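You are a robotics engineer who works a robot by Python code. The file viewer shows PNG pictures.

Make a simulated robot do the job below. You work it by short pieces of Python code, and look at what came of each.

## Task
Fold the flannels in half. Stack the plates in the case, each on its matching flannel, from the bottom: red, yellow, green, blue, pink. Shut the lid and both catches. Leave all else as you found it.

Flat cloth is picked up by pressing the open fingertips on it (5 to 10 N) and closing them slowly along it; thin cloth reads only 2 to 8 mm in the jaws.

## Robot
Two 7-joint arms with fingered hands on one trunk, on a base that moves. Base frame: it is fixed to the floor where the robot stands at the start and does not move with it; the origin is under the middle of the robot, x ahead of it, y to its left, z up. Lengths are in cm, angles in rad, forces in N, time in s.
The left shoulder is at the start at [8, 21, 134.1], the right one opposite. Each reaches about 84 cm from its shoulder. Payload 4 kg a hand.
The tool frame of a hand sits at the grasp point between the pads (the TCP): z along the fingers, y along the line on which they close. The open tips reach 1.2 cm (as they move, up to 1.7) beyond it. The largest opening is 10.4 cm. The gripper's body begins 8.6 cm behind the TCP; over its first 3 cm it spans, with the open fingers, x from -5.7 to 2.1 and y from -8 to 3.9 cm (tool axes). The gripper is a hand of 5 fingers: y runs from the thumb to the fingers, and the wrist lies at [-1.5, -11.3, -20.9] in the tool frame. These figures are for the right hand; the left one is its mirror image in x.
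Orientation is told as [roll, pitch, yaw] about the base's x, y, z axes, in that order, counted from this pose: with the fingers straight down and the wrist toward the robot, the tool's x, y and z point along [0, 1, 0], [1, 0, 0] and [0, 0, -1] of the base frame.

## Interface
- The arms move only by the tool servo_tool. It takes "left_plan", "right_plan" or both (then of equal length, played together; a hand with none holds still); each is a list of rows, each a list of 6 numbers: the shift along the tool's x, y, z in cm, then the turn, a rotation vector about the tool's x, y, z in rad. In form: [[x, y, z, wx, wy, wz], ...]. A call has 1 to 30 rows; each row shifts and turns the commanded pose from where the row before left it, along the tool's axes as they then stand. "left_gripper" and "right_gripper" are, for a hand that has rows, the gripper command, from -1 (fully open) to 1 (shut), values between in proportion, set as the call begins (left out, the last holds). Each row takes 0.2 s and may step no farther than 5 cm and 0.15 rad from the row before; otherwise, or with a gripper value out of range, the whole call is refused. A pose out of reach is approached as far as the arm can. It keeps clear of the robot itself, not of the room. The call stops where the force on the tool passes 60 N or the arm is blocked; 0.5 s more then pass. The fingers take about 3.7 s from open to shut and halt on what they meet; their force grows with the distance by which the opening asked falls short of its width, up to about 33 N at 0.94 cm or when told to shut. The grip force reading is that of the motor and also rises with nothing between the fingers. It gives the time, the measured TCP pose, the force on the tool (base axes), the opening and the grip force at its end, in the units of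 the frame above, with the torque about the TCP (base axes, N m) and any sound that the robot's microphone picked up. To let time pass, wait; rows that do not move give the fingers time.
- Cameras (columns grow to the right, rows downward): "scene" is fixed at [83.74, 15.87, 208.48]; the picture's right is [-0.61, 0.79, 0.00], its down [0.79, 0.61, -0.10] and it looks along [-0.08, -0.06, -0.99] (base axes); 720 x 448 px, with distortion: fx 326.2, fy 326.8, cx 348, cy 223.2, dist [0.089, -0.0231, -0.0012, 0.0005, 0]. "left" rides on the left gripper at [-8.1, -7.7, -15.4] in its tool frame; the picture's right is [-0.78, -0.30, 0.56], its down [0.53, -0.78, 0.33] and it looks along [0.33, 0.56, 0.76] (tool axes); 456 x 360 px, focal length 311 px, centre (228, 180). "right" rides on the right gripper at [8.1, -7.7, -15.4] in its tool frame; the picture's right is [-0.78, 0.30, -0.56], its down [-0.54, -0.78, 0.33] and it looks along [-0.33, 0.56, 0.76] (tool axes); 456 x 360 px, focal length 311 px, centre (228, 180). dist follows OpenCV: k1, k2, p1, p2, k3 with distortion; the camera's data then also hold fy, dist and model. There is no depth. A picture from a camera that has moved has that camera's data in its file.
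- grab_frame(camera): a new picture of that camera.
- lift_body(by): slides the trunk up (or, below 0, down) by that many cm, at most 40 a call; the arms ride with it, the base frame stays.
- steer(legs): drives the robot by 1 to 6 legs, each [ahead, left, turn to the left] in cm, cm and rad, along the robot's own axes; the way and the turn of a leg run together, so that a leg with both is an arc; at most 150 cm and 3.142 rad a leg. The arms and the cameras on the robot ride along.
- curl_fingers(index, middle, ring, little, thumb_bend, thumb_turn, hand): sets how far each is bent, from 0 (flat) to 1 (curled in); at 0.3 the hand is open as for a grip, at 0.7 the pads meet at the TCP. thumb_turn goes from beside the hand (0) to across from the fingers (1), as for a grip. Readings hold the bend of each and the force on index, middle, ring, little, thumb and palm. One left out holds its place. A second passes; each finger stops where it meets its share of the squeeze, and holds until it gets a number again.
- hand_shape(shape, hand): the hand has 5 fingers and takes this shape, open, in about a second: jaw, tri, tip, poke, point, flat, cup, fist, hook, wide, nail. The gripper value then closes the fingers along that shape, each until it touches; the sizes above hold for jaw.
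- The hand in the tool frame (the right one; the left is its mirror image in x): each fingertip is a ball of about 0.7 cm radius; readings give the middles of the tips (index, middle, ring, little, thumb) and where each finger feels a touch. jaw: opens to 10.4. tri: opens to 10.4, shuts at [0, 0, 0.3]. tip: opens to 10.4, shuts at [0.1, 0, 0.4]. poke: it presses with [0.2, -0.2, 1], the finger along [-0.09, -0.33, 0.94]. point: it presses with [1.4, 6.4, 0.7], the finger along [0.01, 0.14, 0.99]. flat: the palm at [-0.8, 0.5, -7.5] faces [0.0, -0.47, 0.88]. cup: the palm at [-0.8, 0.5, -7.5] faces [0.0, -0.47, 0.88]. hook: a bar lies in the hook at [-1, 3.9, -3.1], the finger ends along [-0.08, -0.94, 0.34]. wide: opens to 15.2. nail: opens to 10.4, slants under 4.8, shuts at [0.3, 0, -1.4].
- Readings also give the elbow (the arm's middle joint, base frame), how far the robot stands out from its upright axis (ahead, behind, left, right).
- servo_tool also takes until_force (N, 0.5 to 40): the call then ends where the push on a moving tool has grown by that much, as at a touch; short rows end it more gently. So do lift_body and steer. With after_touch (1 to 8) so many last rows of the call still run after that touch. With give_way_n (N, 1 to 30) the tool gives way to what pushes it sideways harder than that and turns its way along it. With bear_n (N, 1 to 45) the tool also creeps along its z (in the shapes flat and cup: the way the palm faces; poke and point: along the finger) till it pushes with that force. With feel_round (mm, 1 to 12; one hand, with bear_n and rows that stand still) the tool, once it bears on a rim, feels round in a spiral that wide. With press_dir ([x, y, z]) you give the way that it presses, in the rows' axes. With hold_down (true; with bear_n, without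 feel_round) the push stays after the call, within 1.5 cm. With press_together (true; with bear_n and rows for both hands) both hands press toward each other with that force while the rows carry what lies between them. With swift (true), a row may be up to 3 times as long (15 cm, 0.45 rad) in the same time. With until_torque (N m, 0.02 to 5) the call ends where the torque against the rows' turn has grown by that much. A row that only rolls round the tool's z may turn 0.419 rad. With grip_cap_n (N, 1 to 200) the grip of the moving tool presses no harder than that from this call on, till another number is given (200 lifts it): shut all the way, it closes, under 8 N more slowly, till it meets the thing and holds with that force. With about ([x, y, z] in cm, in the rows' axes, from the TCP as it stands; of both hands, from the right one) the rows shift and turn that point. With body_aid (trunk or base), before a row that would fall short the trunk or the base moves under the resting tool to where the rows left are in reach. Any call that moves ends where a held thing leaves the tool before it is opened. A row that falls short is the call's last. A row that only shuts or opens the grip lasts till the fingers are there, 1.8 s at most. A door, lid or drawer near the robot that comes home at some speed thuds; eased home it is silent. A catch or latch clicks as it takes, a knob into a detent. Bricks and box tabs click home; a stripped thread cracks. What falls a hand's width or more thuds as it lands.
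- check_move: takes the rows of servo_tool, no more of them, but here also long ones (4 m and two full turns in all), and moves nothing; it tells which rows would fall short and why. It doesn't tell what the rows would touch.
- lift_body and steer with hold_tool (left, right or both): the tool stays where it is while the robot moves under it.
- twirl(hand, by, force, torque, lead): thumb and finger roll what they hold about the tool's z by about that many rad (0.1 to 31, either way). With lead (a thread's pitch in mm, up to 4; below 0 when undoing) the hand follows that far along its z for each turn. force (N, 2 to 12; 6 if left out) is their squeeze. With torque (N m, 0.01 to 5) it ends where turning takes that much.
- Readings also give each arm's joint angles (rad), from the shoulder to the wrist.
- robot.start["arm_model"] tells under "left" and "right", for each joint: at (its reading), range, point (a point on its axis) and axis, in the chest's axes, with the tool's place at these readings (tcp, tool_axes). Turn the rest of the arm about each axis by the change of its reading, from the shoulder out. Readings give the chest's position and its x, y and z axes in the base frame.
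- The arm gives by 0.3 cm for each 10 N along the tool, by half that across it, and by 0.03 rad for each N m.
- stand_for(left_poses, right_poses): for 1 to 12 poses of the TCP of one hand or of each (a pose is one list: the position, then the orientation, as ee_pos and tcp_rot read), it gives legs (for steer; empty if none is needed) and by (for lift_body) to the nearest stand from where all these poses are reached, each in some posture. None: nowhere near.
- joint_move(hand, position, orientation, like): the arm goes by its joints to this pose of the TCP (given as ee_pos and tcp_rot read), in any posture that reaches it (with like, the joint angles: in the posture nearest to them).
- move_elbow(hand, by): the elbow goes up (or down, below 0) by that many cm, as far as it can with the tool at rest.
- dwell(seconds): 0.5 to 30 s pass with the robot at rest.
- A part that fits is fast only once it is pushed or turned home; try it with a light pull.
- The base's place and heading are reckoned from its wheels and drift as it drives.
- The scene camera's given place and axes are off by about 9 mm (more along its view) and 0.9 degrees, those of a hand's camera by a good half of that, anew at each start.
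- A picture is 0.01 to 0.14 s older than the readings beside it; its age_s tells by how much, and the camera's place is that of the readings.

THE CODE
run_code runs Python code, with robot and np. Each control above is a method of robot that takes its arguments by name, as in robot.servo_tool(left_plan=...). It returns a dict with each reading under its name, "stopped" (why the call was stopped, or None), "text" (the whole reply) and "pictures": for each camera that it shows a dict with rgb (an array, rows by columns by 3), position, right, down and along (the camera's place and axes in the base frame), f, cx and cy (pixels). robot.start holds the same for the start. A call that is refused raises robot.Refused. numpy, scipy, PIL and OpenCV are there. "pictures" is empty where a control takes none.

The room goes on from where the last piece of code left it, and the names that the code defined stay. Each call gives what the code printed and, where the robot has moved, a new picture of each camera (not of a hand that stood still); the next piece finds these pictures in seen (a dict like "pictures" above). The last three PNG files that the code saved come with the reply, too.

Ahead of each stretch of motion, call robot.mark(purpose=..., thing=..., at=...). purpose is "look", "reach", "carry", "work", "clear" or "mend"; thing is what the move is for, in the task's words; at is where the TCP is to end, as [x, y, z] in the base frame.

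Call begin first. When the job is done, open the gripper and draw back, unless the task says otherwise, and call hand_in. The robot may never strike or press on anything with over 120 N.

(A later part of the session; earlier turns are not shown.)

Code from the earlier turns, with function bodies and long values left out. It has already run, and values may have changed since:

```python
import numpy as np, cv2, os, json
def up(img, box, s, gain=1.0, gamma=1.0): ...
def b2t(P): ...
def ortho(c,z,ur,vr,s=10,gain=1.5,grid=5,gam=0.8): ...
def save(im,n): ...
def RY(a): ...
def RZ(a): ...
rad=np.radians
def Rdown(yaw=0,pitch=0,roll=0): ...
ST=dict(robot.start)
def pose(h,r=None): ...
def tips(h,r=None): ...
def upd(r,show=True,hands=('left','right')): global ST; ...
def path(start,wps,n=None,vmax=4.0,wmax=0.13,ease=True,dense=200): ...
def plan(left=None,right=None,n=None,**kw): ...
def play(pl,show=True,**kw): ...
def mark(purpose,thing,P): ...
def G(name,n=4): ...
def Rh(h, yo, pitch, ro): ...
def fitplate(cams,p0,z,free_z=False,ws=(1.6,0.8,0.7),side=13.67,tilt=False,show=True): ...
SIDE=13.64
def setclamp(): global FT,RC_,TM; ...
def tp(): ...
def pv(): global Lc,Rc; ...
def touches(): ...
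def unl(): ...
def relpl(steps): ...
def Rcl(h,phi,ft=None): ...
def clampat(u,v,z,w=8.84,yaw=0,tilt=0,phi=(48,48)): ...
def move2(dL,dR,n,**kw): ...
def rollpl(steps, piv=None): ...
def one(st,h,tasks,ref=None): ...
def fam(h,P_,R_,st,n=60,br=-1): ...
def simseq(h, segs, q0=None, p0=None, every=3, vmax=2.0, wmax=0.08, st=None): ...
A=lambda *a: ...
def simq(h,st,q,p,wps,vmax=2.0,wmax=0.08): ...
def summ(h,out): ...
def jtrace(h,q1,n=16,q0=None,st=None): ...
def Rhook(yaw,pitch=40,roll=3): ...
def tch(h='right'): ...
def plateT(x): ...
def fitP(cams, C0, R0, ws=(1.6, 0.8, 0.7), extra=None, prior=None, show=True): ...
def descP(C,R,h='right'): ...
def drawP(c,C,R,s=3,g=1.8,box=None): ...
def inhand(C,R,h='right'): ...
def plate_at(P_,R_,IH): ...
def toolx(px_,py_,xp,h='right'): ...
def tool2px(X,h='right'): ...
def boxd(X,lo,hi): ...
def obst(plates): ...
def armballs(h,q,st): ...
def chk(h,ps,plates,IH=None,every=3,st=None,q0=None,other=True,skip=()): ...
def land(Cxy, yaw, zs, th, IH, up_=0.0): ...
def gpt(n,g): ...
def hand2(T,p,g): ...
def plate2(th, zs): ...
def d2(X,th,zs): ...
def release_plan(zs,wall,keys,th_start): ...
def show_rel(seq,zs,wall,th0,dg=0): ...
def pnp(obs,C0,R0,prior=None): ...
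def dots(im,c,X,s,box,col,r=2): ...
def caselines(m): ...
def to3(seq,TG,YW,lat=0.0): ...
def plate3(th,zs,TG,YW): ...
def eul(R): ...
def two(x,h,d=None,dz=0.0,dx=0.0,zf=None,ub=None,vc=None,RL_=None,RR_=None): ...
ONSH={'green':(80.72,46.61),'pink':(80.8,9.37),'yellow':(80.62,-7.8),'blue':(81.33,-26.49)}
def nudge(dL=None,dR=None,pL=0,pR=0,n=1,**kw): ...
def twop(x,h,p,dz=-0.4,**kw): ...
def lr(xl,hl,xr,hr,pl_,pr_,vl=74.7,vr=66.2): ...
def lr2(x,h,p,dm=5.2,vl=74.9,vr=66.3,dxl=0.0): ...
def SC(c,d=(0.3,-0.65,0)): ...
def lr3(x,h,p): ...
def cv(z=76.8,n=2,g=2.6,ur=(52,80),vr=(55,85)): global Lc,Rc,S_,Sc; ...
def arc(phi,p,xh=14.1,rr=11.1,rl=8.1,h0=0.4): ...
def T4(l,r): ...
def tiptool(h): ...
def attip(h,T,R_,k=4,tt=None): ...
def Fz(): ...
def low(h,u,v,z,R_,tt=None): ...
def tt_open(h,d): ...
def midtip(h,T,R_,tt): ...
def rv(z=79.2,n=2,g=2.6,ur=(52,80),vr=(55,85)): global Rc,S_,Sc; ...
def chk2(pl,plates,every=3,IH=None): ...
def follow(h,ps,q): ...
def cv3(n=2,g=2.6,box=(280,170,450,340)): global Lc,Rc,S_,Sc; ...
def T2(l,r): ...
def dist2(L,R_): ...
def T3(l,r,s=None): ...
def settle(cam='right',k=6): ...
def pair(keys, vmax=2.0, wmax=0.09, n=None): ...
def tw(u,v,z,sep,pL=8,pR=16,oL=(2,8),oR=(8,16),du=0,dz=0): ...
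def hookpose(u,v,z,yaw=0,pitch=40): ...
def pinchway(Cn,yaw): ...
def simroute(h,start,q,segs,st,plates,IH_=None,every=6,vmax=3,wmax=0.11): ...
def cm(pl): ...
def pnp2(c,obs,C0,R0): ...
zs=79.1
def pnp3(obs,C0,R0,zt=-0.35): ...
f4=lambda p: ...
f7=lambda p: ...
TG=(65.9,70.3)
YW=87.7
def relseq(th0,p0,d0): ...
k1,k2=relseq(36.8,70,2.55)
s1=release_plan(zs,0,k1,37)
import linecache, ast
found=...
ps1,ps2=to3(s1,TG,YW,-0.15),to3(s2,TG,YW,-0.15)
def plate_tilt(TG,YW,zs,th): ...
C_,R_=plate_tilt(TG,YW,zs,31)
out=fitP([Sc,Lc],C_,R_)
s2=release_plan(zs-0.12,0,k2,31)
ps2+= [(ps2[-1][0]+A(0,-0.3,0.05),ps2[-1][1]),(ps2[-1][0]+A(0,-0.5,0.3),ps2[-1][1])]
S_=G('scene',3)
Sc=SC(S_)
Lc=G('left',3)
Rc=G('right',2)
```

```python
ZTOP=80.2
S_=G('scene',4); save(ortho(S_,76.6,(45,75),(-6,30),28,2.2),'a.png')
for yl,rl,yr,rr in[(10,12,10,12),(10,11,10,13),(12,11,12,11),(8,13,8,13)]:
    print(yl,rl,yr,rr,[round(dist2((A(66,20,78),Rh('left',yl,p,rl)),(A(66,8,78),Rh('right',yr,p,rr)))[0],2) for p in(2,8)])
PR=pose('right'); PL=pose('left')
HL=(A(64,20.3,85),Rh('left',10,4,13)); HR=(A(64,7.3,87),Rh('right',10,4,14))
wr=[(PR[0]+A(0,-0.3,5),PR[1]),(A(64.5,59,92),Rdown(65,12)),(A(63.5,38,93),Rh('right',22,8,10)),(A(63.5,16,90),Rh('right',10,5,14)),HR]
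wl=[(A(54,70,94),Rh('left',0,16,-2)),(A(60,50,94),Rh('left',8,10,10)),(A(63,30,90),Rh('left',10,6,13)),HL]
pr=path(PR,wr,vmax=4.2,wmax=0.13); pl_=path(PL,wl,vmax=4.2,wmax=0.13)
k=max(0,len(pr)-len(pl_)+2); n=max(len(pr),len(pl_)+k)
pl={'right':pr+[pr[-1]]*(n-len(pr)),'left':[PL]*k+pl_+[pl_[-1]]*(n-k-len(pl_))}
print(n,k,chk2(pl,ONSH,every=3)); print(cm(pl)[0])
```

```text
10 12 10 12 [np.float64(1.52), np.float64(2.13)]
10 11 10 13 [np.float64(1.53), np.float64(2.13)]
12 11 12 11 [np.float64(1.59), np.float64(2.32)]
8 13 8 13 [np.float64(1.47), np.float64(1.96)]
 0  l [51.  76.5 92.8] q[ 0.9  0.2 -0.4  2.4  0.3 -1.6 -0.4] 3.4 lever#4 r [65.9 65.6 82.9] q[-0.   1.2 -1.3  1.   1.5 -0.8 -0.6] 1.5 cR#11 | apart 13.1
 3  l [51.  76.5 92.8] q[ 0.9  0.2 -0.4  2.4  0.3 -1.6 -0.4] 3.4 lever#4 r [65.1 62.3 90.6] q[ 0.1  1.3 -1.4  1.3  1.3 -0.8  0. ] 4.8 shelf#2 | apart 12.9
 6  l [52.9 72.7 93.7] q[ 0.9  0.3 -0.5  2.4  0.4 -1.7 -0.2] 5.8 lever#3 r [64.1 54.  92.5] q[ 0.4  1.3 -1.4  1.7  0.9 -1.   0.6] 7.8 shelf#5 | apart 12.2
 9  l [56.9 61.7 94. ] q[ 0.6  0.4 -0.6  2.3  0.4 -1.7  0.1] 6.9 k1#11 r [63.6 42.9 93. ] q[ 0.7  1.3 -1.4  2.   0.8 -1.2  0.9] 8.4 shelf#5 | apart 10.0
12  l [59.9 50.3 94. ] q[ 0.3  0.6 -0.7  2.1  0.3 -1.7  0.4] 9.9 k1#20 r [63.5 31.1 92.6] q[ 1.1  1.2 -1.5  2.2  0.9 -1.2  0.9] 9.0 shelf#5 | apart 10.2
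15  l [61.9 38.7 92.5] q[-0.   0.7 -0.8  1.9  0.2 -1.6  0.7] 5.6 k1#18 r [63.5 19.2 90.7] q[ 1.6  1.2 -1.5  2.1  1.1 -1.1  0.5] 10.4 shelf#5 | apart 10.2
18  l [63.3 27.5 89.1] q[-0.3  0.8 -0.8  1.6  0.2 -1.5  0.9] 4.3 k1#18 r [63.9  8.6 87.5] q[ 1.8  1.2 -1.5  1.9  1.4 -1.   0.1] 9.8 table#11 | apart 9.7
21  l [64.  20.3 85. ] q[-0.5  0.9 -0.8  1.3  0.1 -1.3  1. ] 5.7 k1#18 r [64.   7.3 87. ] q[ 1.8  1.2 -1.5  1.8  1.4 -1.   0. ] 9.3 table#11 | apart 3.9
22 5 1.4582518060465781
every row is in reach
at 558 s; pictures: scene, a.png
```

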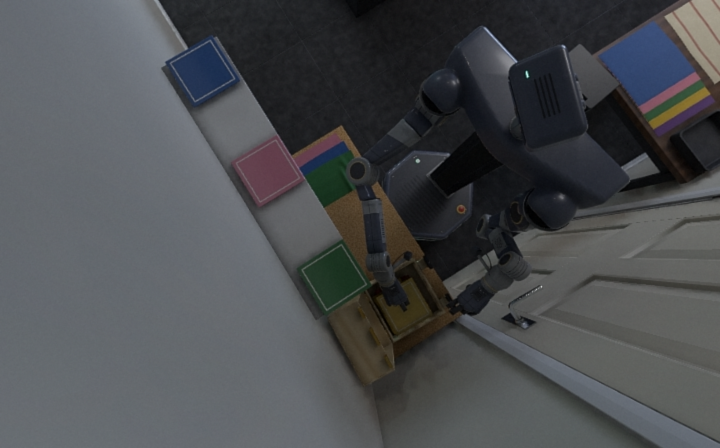

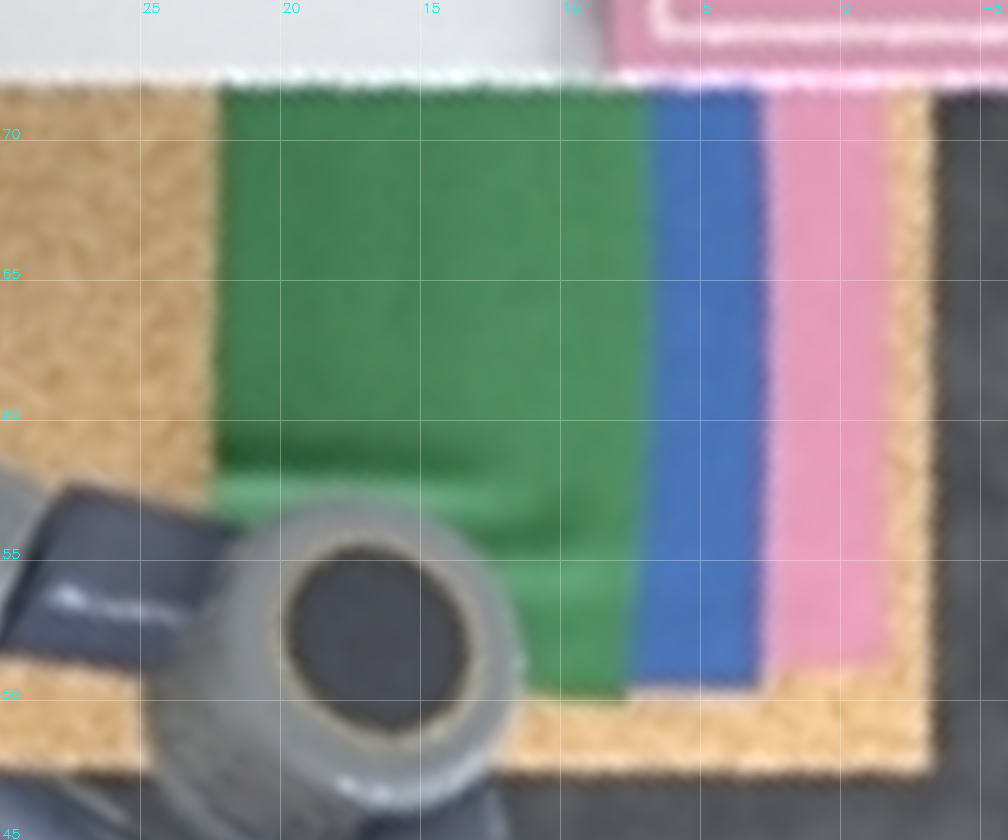

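```python
mark('clear','yellow plate',A(64.5,60,91))
pl=plan(right=[(PR[0]+A(0,-0.2,4.5),PR[1]),(A(64.5,58,92),Rdown(62,14))],vmax=3.0,wmax=0.12); r=play(pl,right_gripper=0.15,show=False)
r=robot.move_elbow(hand='right',by=-13); upd(r,True,('right',))
PR=pose('right')
wr=[(A(63.5,38,93),Rh('right',25,8,10)),(A(63.5,16,90),Rh('right',10,5,14)),HR]
pr=path(PR,wr,vmax=4.2,wmax=0.13); pl_=path(PL,wl,vmax=4.2,wmax=0.13)
k=max(0,len(pr)-len(pl_)+1); n=max(len(pr),len(pl_)+k)
pl={'right':pr+[pr[-1]]*(n-len(pr)),'left':[PL]*k+pl_+[pl_[-1]]*(n-k-len(pl_))}
w_=chk2(pl,ONSH,every=3); t_=cm(pl); print(n,k,w_,t_[0])
S_=G('scene',4); Sc=SC(S_); save(ortho(S_,76.6,(45,75),(-6,30),28,2.2),'a.png'); fitplate([Sc,G('left',2)],(66.1,71,rad(-3)),80.2,side=SIDE,free_z=True)
```

```text
t 561.1 stopped None stand [ 16.81  39.08   8.35 112.89]
  | stops so far: 2, the hardest at 64 N
  right tcp [64.61 57.9  91.93] F [0.66 1.41 0.6 ] gap 4.26 ff [0.1, 0.0, 0.1, 0.0, 0.0, 0.1] el [49.2  20.35 91.8 ] q [ 0.03  0.84 -0.8   1.61  0.64 -1.26  0.05]
 0  l [51.6 75.3 93.1] q[ 0.9  0.2 -0.4  2.4  0.4 -1.7 -0.3] 4.2 lever#4 r [64.5 56.6 92.1] q[ 0.1  0.8 -0.8  1.6  0.6 -1.3  0.1] 7.9 shelf#5 | apart 12.8
 3  l [55.7 65.4 94. ] q[ 0.7  0.4 -0.5  2.3  0.4 -1.7  0. ] 6.9 k1#11 r [63.7 46.2 92.9] q[ 0.3  0.7 -0.7  1.9  0.5 -1.5  0.3] 7.9 table#18 | apart 11.6
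 6  l [59.1 54.1 94. ] q[ 0.4  0.5 -0.7  2.2  0.3 -1.7  0.3] 8.3 k1#11 r [63.5 34.6 92.9] q[ 0.5  0.5 -0.6  2.1  0.5 -1.7  0.3] 7.9 table#18 | apart 10.5
 9  l [61.3 42.5 93.3] q[ 0.1  0.7 -0.7  2.   0.3 -1.7  0.6] 6.7 k1#18 r [63.5 22.9 91.4] q[ 0.8  0.4 -0.5  2.1  0.7 -1.8  0. ] 9.8 shelf#5 | apart 10.6
12  l [62.9 31.2 90.4] q[-0.2  0.8 -0.8  1.7  0.2 -1.5  0.9] 4.4 k1#18 r [63.7 11.3 88.6] q[ 1.   0.4 -0.4  1.9  0.8 -1.8 -0.2] 10.9 table#11 | apart 10.7
15  l [63.9 21.5 85.7] q[-0.5  0.9 -0.8  1.3  0.1 -1.4  1. ] 5.2 k1#18 r [64.   7.3 87. ] q[ 1.1  0.5 -0.3  1.8  0.8 -1.8 -0.4] 9.4 table#11 | apart 4.9
16  l [64.  20.3 85. ] q[-0.5  0.9 -0.8  1.3  0.1 -1.3  1. ] 5.6 k1#18 r [64.   7.3 87. ] q[ 1.1  0.5 -0.3  1.8  0.8 -1.8 -0.4] 9.4 table#11 | apart 3.9
17 0 3.895414856428138 every row is in reach
plate u 66.24 v 71.03 yaw -3.24 z 80.00 tilt 0.0 0.0 n/side [30 23 22 25] med res 0.031
at 561 s; pictures: scene, right, a.png
```

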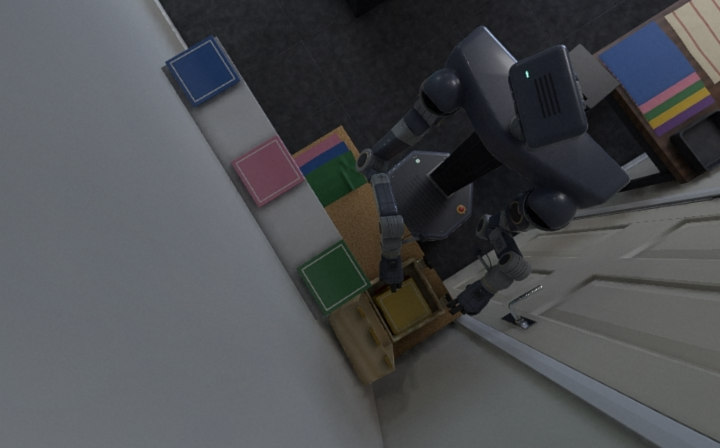

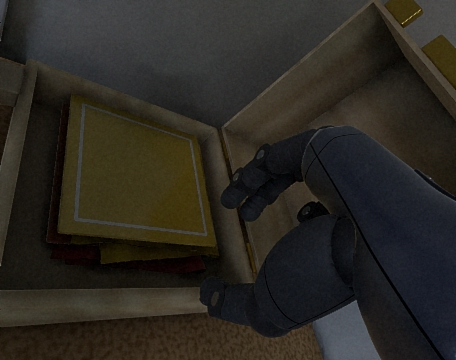

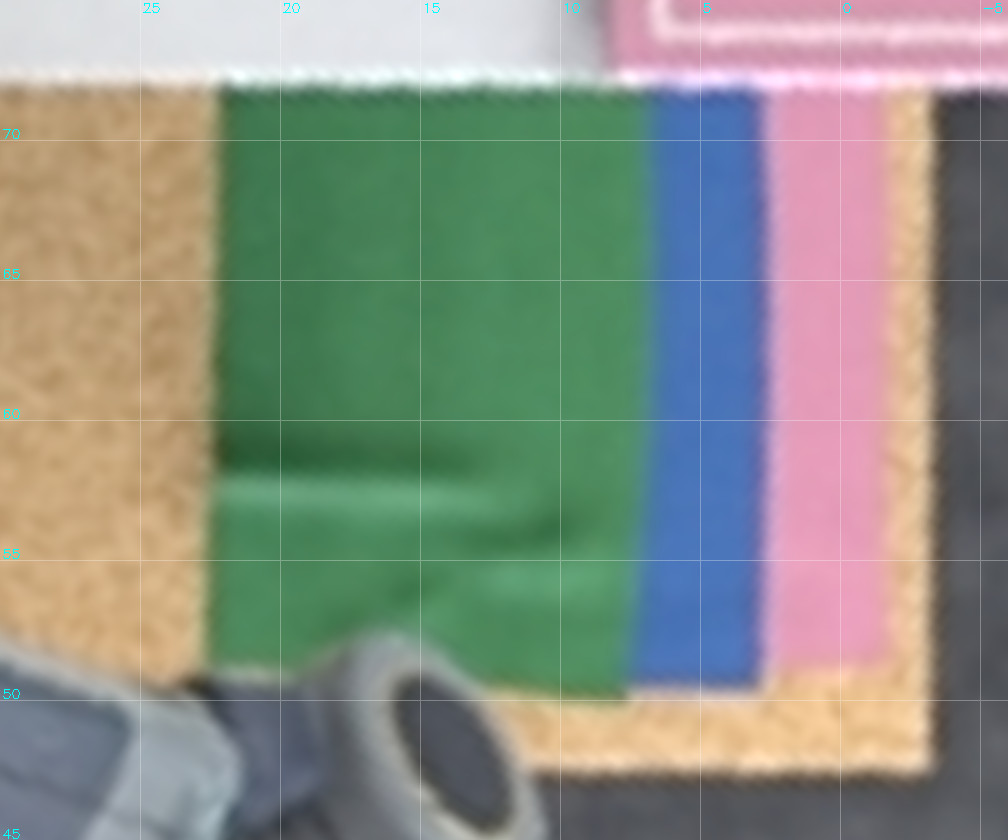

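```python
mark('reach','green flannel',A(65.5,20.3,77.3))
r=play(pl); cv(76.5,3,2.4,(46,86),(-4,26))
```

```text
t 565.7 stopped None stand [ 16.81  39.08   8.35 112.93]
  | left joints allow a turn about the tool's z of: [2.269, -1.571]
  | right joints allow a turn about the tool's z of: [1.222, -2.967]
  | stops so far: 2, the hardest at 64 N
  right tcp [64.03  7.35 86.98] F [1.22 0.75 0.1 ] gap 4.26 ff [0.0, 0.0, 0.0, 0.1, 0.0, 0.1] el [34.13 10.08 85.  ] q [ 1.06  0.44 -0.27  1.86  0.8  -1.78 -0.37]
  left tcp [64.07 20.19 85.11] F [-0.08 -2.15  1.2 ] gap 4.33 ff [0.1, 0.1, 0.1, 0.1, 0.1, 0.0] el [42.82 54.56 92.4 ] q [-0.5   0.87 -0.79  1.31  0.13 -1.35  1.04]
at 566 s; pictures: scene, right, left, a.png, b.png
```

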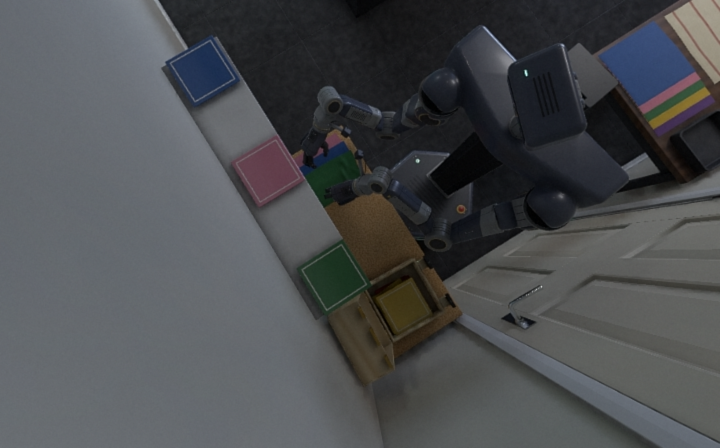

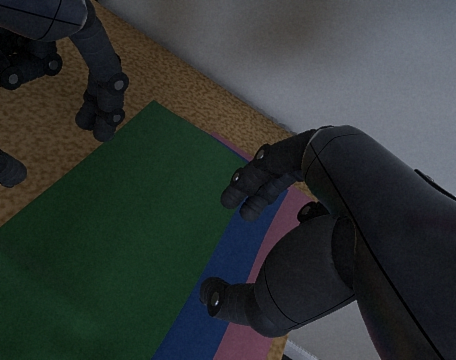

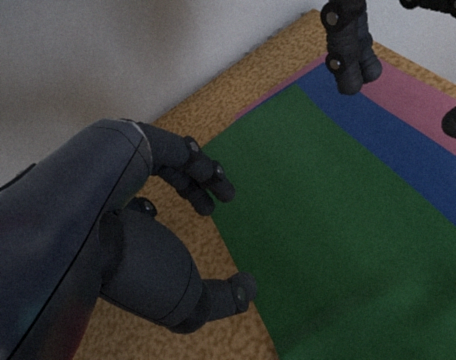

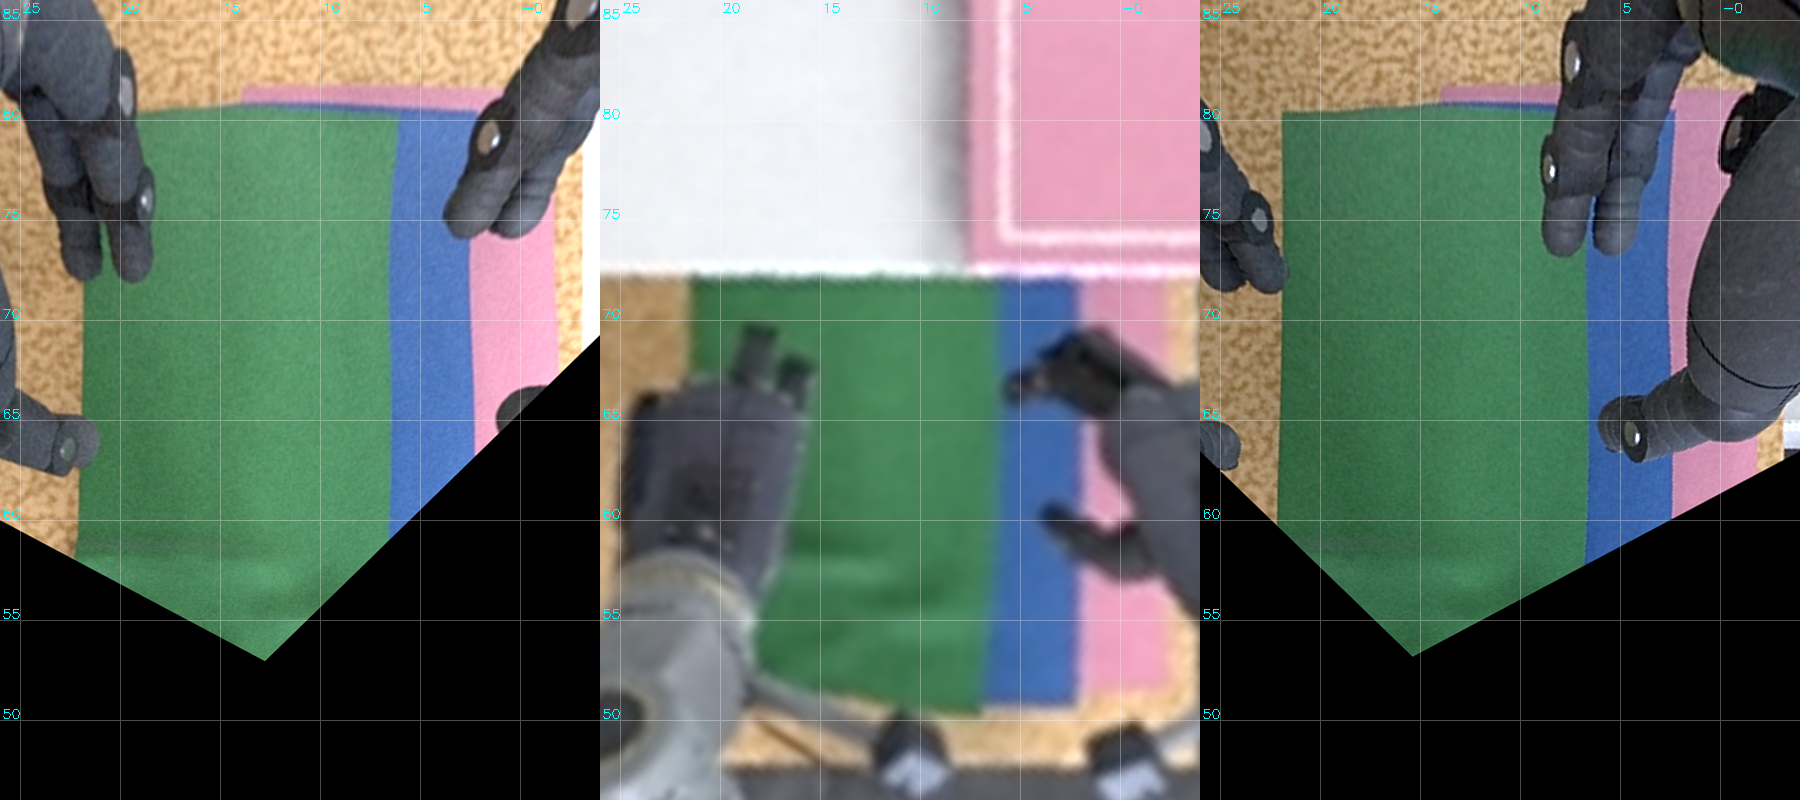

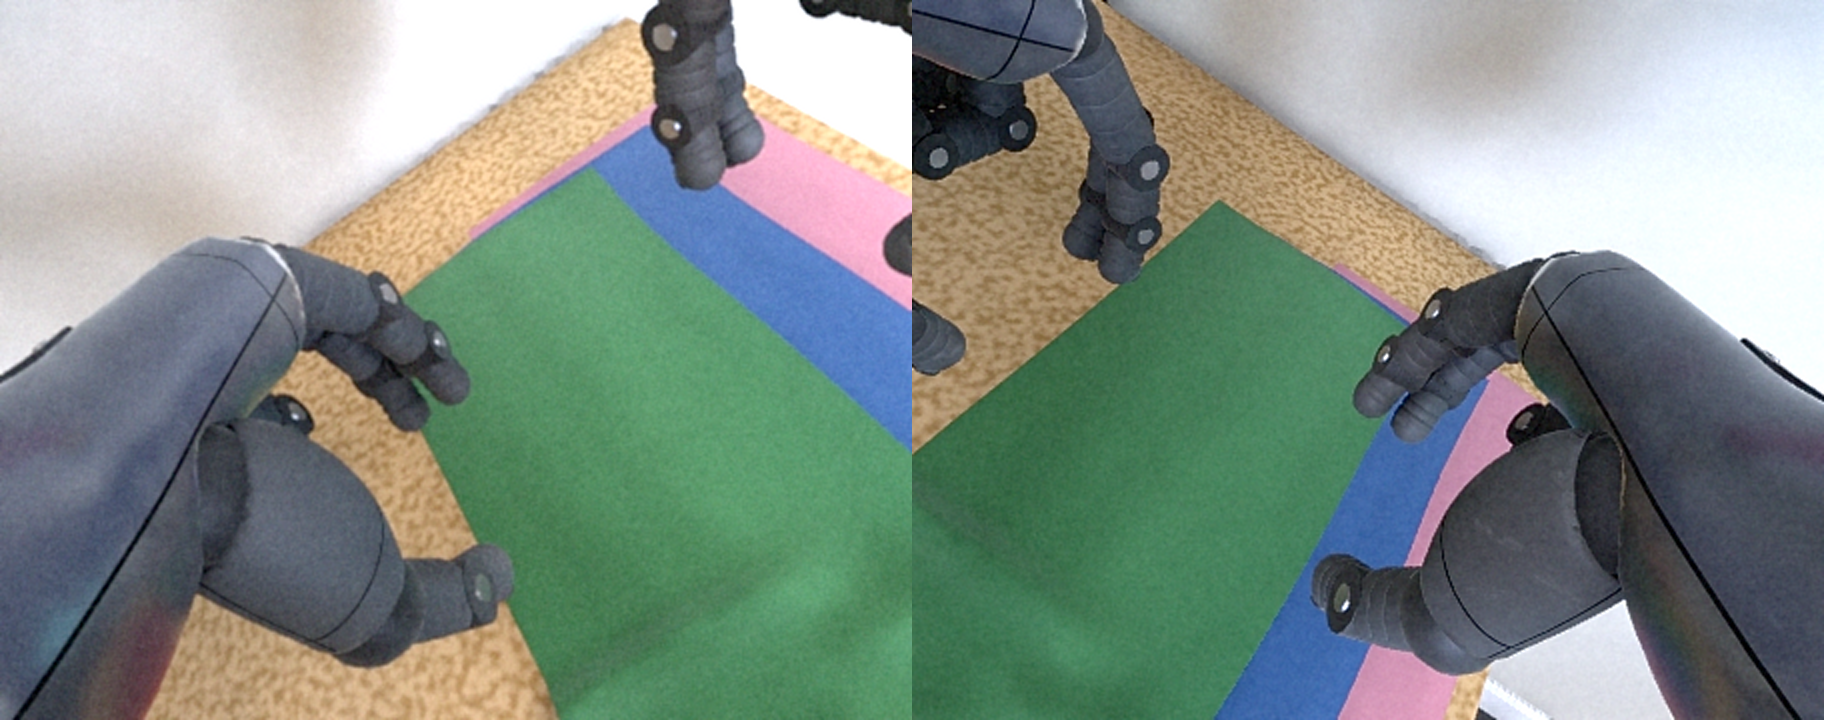

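```python
def level(h,yo,ro,tt,extra=0.0):
    # pitch at which thumb and middle tip are level (extra: thumb lower by so much)
    f=lambda p:((tt[4]-tt[1])@Rh(h,yo,p,ro)[2])+extra
    from scipy.optimize import brentq
    return brentq(f,-20,25)
def onmid(h,u,v,z,yo,ro,tt,extra=0.0):
    p=level(h,yo,ro,tt,extra); R_=Rh(h,yo,p,ro); m=((tt[0]+tt[1])/2+tt[4])/2; P_=A(u,v,0)-R_@m; P_[2]=z-(R_@tt[1])[2]; return (P_,R_)
TTL,TTR=tiptool('left'),tiptool('right')
Lp=onmid('left',65.4,20.1,76.95,10,12,TTL,0.03); print(level('left',10,12,TTL,0.03),np.round(Lp[0]+TTL[[0,1,4]]@Lp[1].T,2))
Rq=onmid('right',65.0,8.0,76.95,10,12,TTR,0.03); Rhov=(Rq[0]+A(0,-0.3,3.5),Rq[1])
pl=plan(left=[(Lp[0]+A(0,0,2),Lp[1]),(Lp[0]+A(0,0,0.5),Lp[1])],right=[Rhov],vmax=2.0)
print(chk2(pl,ONSH,every=4))
r=play(pl,show=False); F0=b2t(ST['left_wrist_force'])
pl=plan(left=[Lp],n=3); r=play(pl); print(F0,tips('left')[[0,1,4]])
```

```text
2.9694284069432904 [[68.12 18.7  77.35]
 [68.49 20.39 76.95]
 [62.5  20.66 76.92]]
 0  l [64.3 20.2 84.5] q[-0.5  0.9 -0.8  1.2  0.1 -1.3  1. ] 5.7 k1#18 r [64.1  7.4 86.5] q[ 1.1  0.4 -0.3  1.8  0.8 -1.8 -0.4] 8.8 table#11 | apart 3.6
 4  l [65.4 20.1 78.5] q[-0.5  0.8 -0.8  1.1  0.1 -1.2  1. ] 0.9 table#11 r [65.   7.7 81.4] q[ 1.   0.4 -0.3  1.8  0.7 -1.6 -0.5] 3.8 table#11 | apart 2.7
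 5  l [65.4 20.1 77.9] q[-0.5  0.8 -0.8  1.1  0.1 -1.1  1.1] 0.3 table#11 r [65.1  7.7 80.9] q[ 1.   0.3 -0.3  1.7  0.7 -1.6 -0.5] 3.3 table#11 | apart 2.7
0.3200000000000216
t 569.2 stopped None stand [ 16.81  39.08   8.35 112.93]
  | left joints allow a turn about the tool's z of: [1.92, -1.222]
  | stops so far: 2, the hardest at 64 N
  left tcp [65.37 20.14 77.4 ] F [ 1.93 -2.71  1.8 ] gap 4.35 ff [0.1, 0.1, 0.0, 0.1, 0.0, 0.1] el [41.27 54.73 90.9 ] q [-0.52  0.79 -0.8   1.13  0.09 -1.15  1.04]
[ 1.54 -2.53 -1.1 ] [[68.09 18.73 77.38]
 [68.46 20.43 76.98]
 [62.47 20.71 76.95]]
at 569 s; pictures: scene, right, left
```

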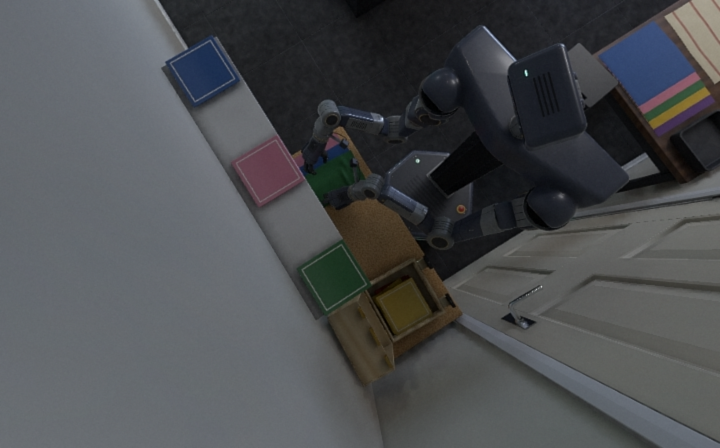

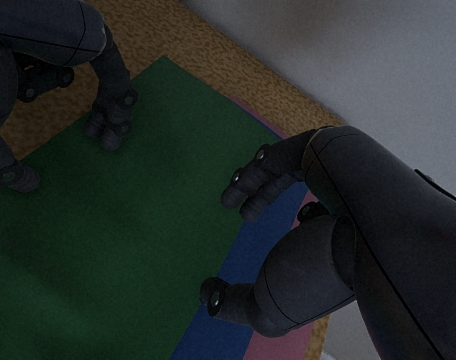

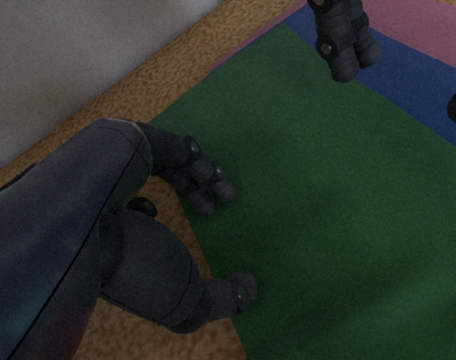

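```python
import inspect, time
print(pose('left'), pose('right'))
print(tips('left'), tips('right'))
```

```text
(array([65.37, 20.14, 77.4 ]), array([[ 0.18,  0.98,  0.01],
       [ 0.96, -0.18, -0.21],
       [-0.21,  0.05, -0.98]])) (array([64.98,  7.71, 80.9 ]), array([[-0.18,  0.98,  0.  ],
       [ 0.96,  0.18,  0.21],
       [ 0.21,  0.04, -0.98]]))
[[68.09 18.73 77.38]
 [68.46 20.43 76.98]
 [65.05 23.91 82.36]
 [65.19 25.11 82.72]
 [62.47 20.71 76.95]] [[67.73  9.04 80.74]
 [68.04  7.41 80.44]
 [64.72  4.   85.67]
 [64.86  2.81 86.21]
 [61.95  7.22 80.44]]
at 569 s; pictures: none, as the robot has not moved
```

```python
Rc=G('right',2);Lc=G('left',2);S_=G('scene',3)
save(np.hstack([ortho(c,76.5,(46,86),(-6,48),12,2.6) for c in (Lc,S_,Rc)]),'a.png')
save(np.hstack([up(Lc['rgb'],(0,0,456,360),2,2.6,0.75),up(Rc['rgb'],(0,0,456,360),2,2.6,0.75)]),'b.png')
save(up(S_['rgb'],(0,0,720,448),2,2.0,0.75),'c.png')
```

```text
at 569 s; pictures: a.png, b.png, c.png
```

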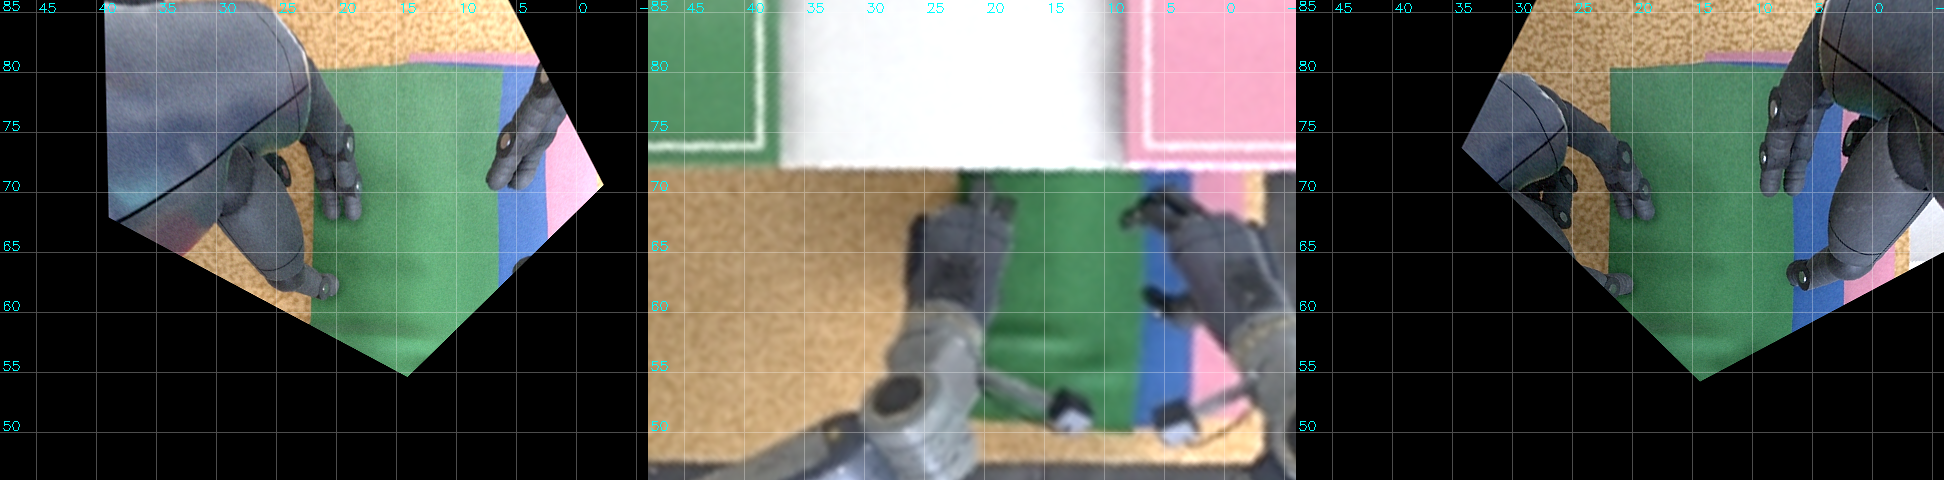

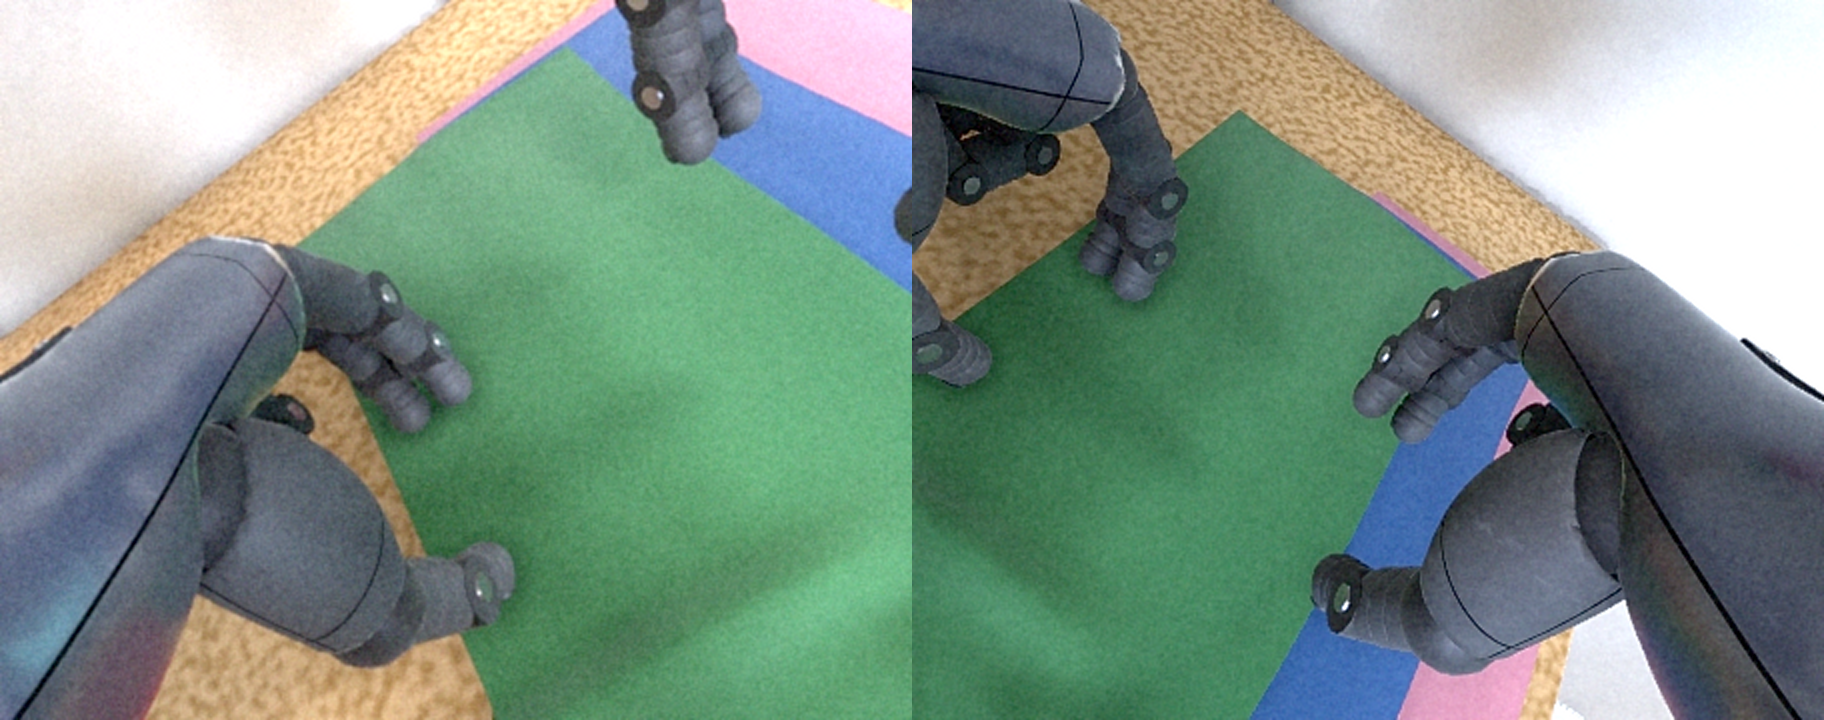

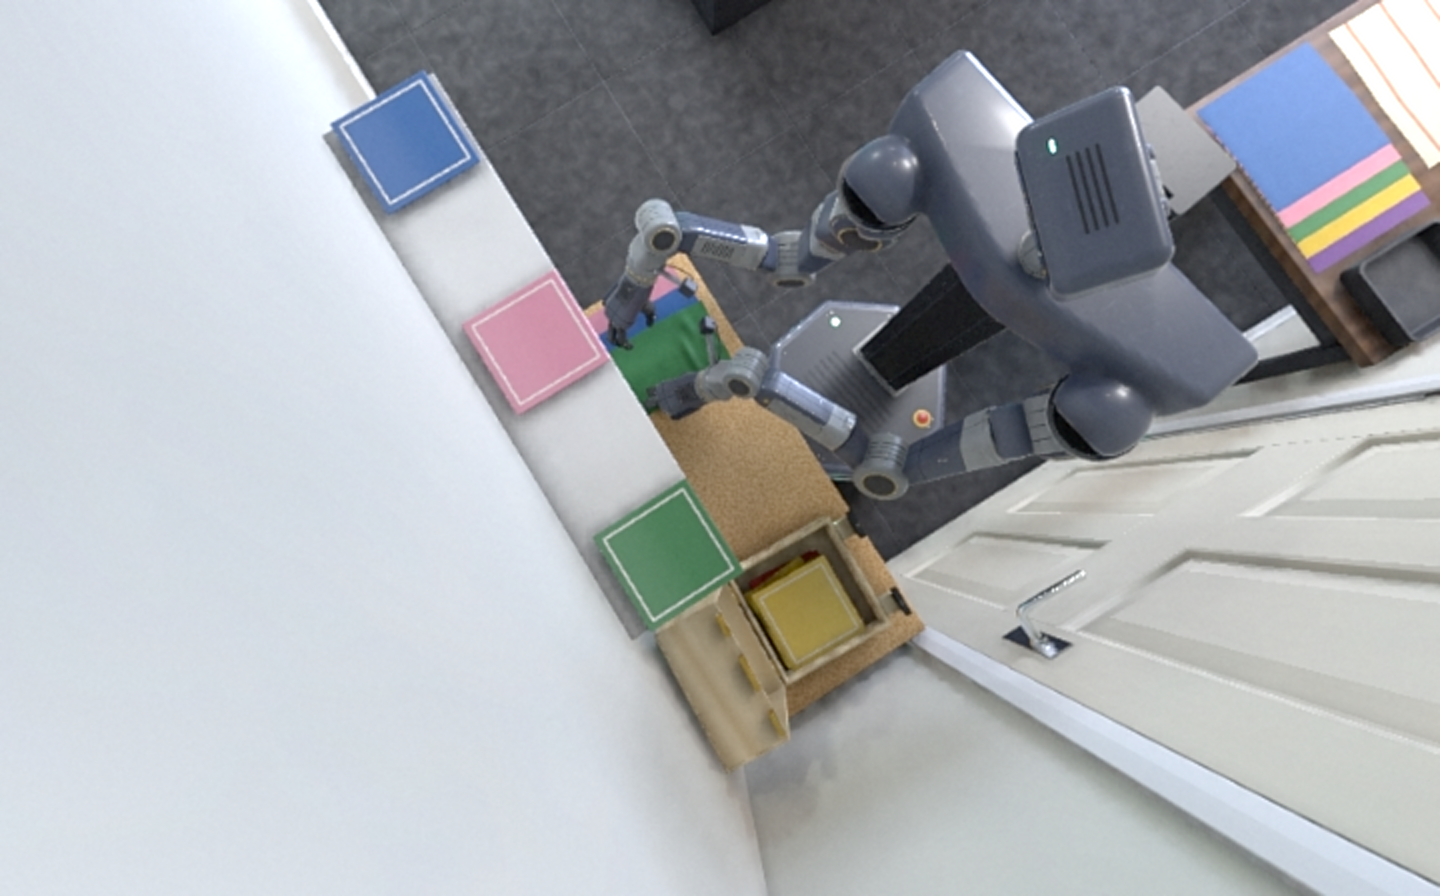

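```python
PL,RL=pose('left'); PR,RR=pose('right')
mark('work','green flannel',PL+A(0,12.5,0))
pl=plan(left=[(PL+A(0,0.3,-0.08),RL),(PL+A(0,5,-0.08),RL)],right=[(PR+A(0,0.3,0),RR),(PR+A(0,5,0),RR)],vmax=1.0)
print(len(pl['left']),cm(pl)[0]); print(chk2(pl,ONSH,3))
r=play(pl)
def pv(ur=(46,86),vr=(-6,48),z=76.5,g=2.6):
    global Rc,Lc,S_
    Rc=G('right',2);Lc=G('left',2);S_=G('scene',3)
    save(np.hstack([ortho(c,z,ur,vr,12,g) for c in (Lc,S_,Rc)]),'a.png')
    save(np.hstack([up(Lc['rgb'],(0,0,456,360),2,g,0.75),up(Rc['rgb'],(0,0,456,360),2,g,0.75)]),'b.png')
pv()
```

```text
8 every row is in reach
 0  l [65.4 20.4 77.3] q[-0.5  0.8 -0.8  1.1  0.1 -1.1  1. ] -0.2 table#11 r [65.   8.  80.9] q[ 1.   0.3 -0.3  1.8  0.7 -1.6 -0.5] 3.3 table#11 | apart 3.0
 1  l [65.4 21.  77.3] q[-0.5  0.8 -0.8  1.1  0.1 -1.1  1. ] -0.2 table#11 r [65.   8.6 80.9] q[ 1.   0.3 -0.3  1.8  0.7 -1.6 -0.5] 3.3 table#11 | apart 3.0
 2  l [65.4 21.8 77.3] q[-0.5  0.8 -0.8  1.1  0.1 -1.1  1. ] -0.2 table#11 r [65.   9.4 80.9] q[ 1.   0.3 -0.3  1.8  0.7 -1.6 -0.4] 3.3 table#11 | apart 3.0
 3  l [65.4 22.6 77.3] q[-0.5  0.8 -0.8  1.2  0.1 -1.1  1. ] -0.2 table#11 r [65.  10.2 80.9] q[ 1.   0.3 -0.3  1.8  0.7 -1.6 -0.4] 3.3 table#11 | apart 3.0
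 4  l [65.4 23.4 77.3] q[-0.4  0.7 -0.8  1.2  0.1 -1.2  1. ] -0.2 table#11 r [65.  11.  80.9] q[ 1.   0.3 -0.3  1.8  0.6 -1.6 -0.4] 3.3 table#11 | apart 3.0
 5  l [65.4 24.3 77.3] q[-0.4  0.7 -0.8  1.2  0.1 -1.2  1. ] -0.2 table#11 r [65.  11.8 80.9] q[ 1.   0.3 -0.4  1.8  0.6 -1.6 -0.4] 3.3 table#11 | apart 3.0
 6  l [65.4 24.9 77.3] q[-0.4  0.7 -0.8  1.2  0.1 -1.2  1. ] -0.2 table#11 r [65.  12.4 80.9] q[ 1.   0.3 -0.4  1.8  0.6 -1.6 -0.4] 3.3 table#11 | apart 3.0
 7  l [65.4 25.1 77.3] q[-0.4  0.7 -0.8  1.3  0.1 -1.2  0.9] -0.2 table#11 r [65.  12.7 80.9] q[ 1.   0.3 -0.4  1.8  0.6 -1.6 -0.4] 3.3 table#11 | apart 3.0
-0.2278467160753621
t 571.2 stopped None stand [ 16.81  39.08   8.35 112.9 ]
  | left joints allow a turn about the tool's z of: [2.094, -1.571]
  | right joints allow a turn about the tool's z of: [1.396, -3.142]
  | stops so far: 2, the hardest at 64 N
  left tcp [65.35 25.07 77.42] F [ 1.73 -6.6   3.4 ] gap 4.46 ff [0.0, 0.0, 0.0, 0.0, 0.1, 0.0] el [39.88 58.49 89.  ] q [-0.35  0.7  -0.83  1.3   0.09 -1.18  0.96]
  right tcp [65.05 12.76 80.94] F [ 0.3  -0.53  0.2 ] gap 4.26 ff [0.0, 0.1, 0.1, 0.1, 0.0, 0.0] el [31.29 14.57 83.4 ] q [ 0.96  0.26 -0.36  1.88  0.61 -1.59 -0.37]
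at 571 s; pictures: scene, right, left, a.png, b.png
```

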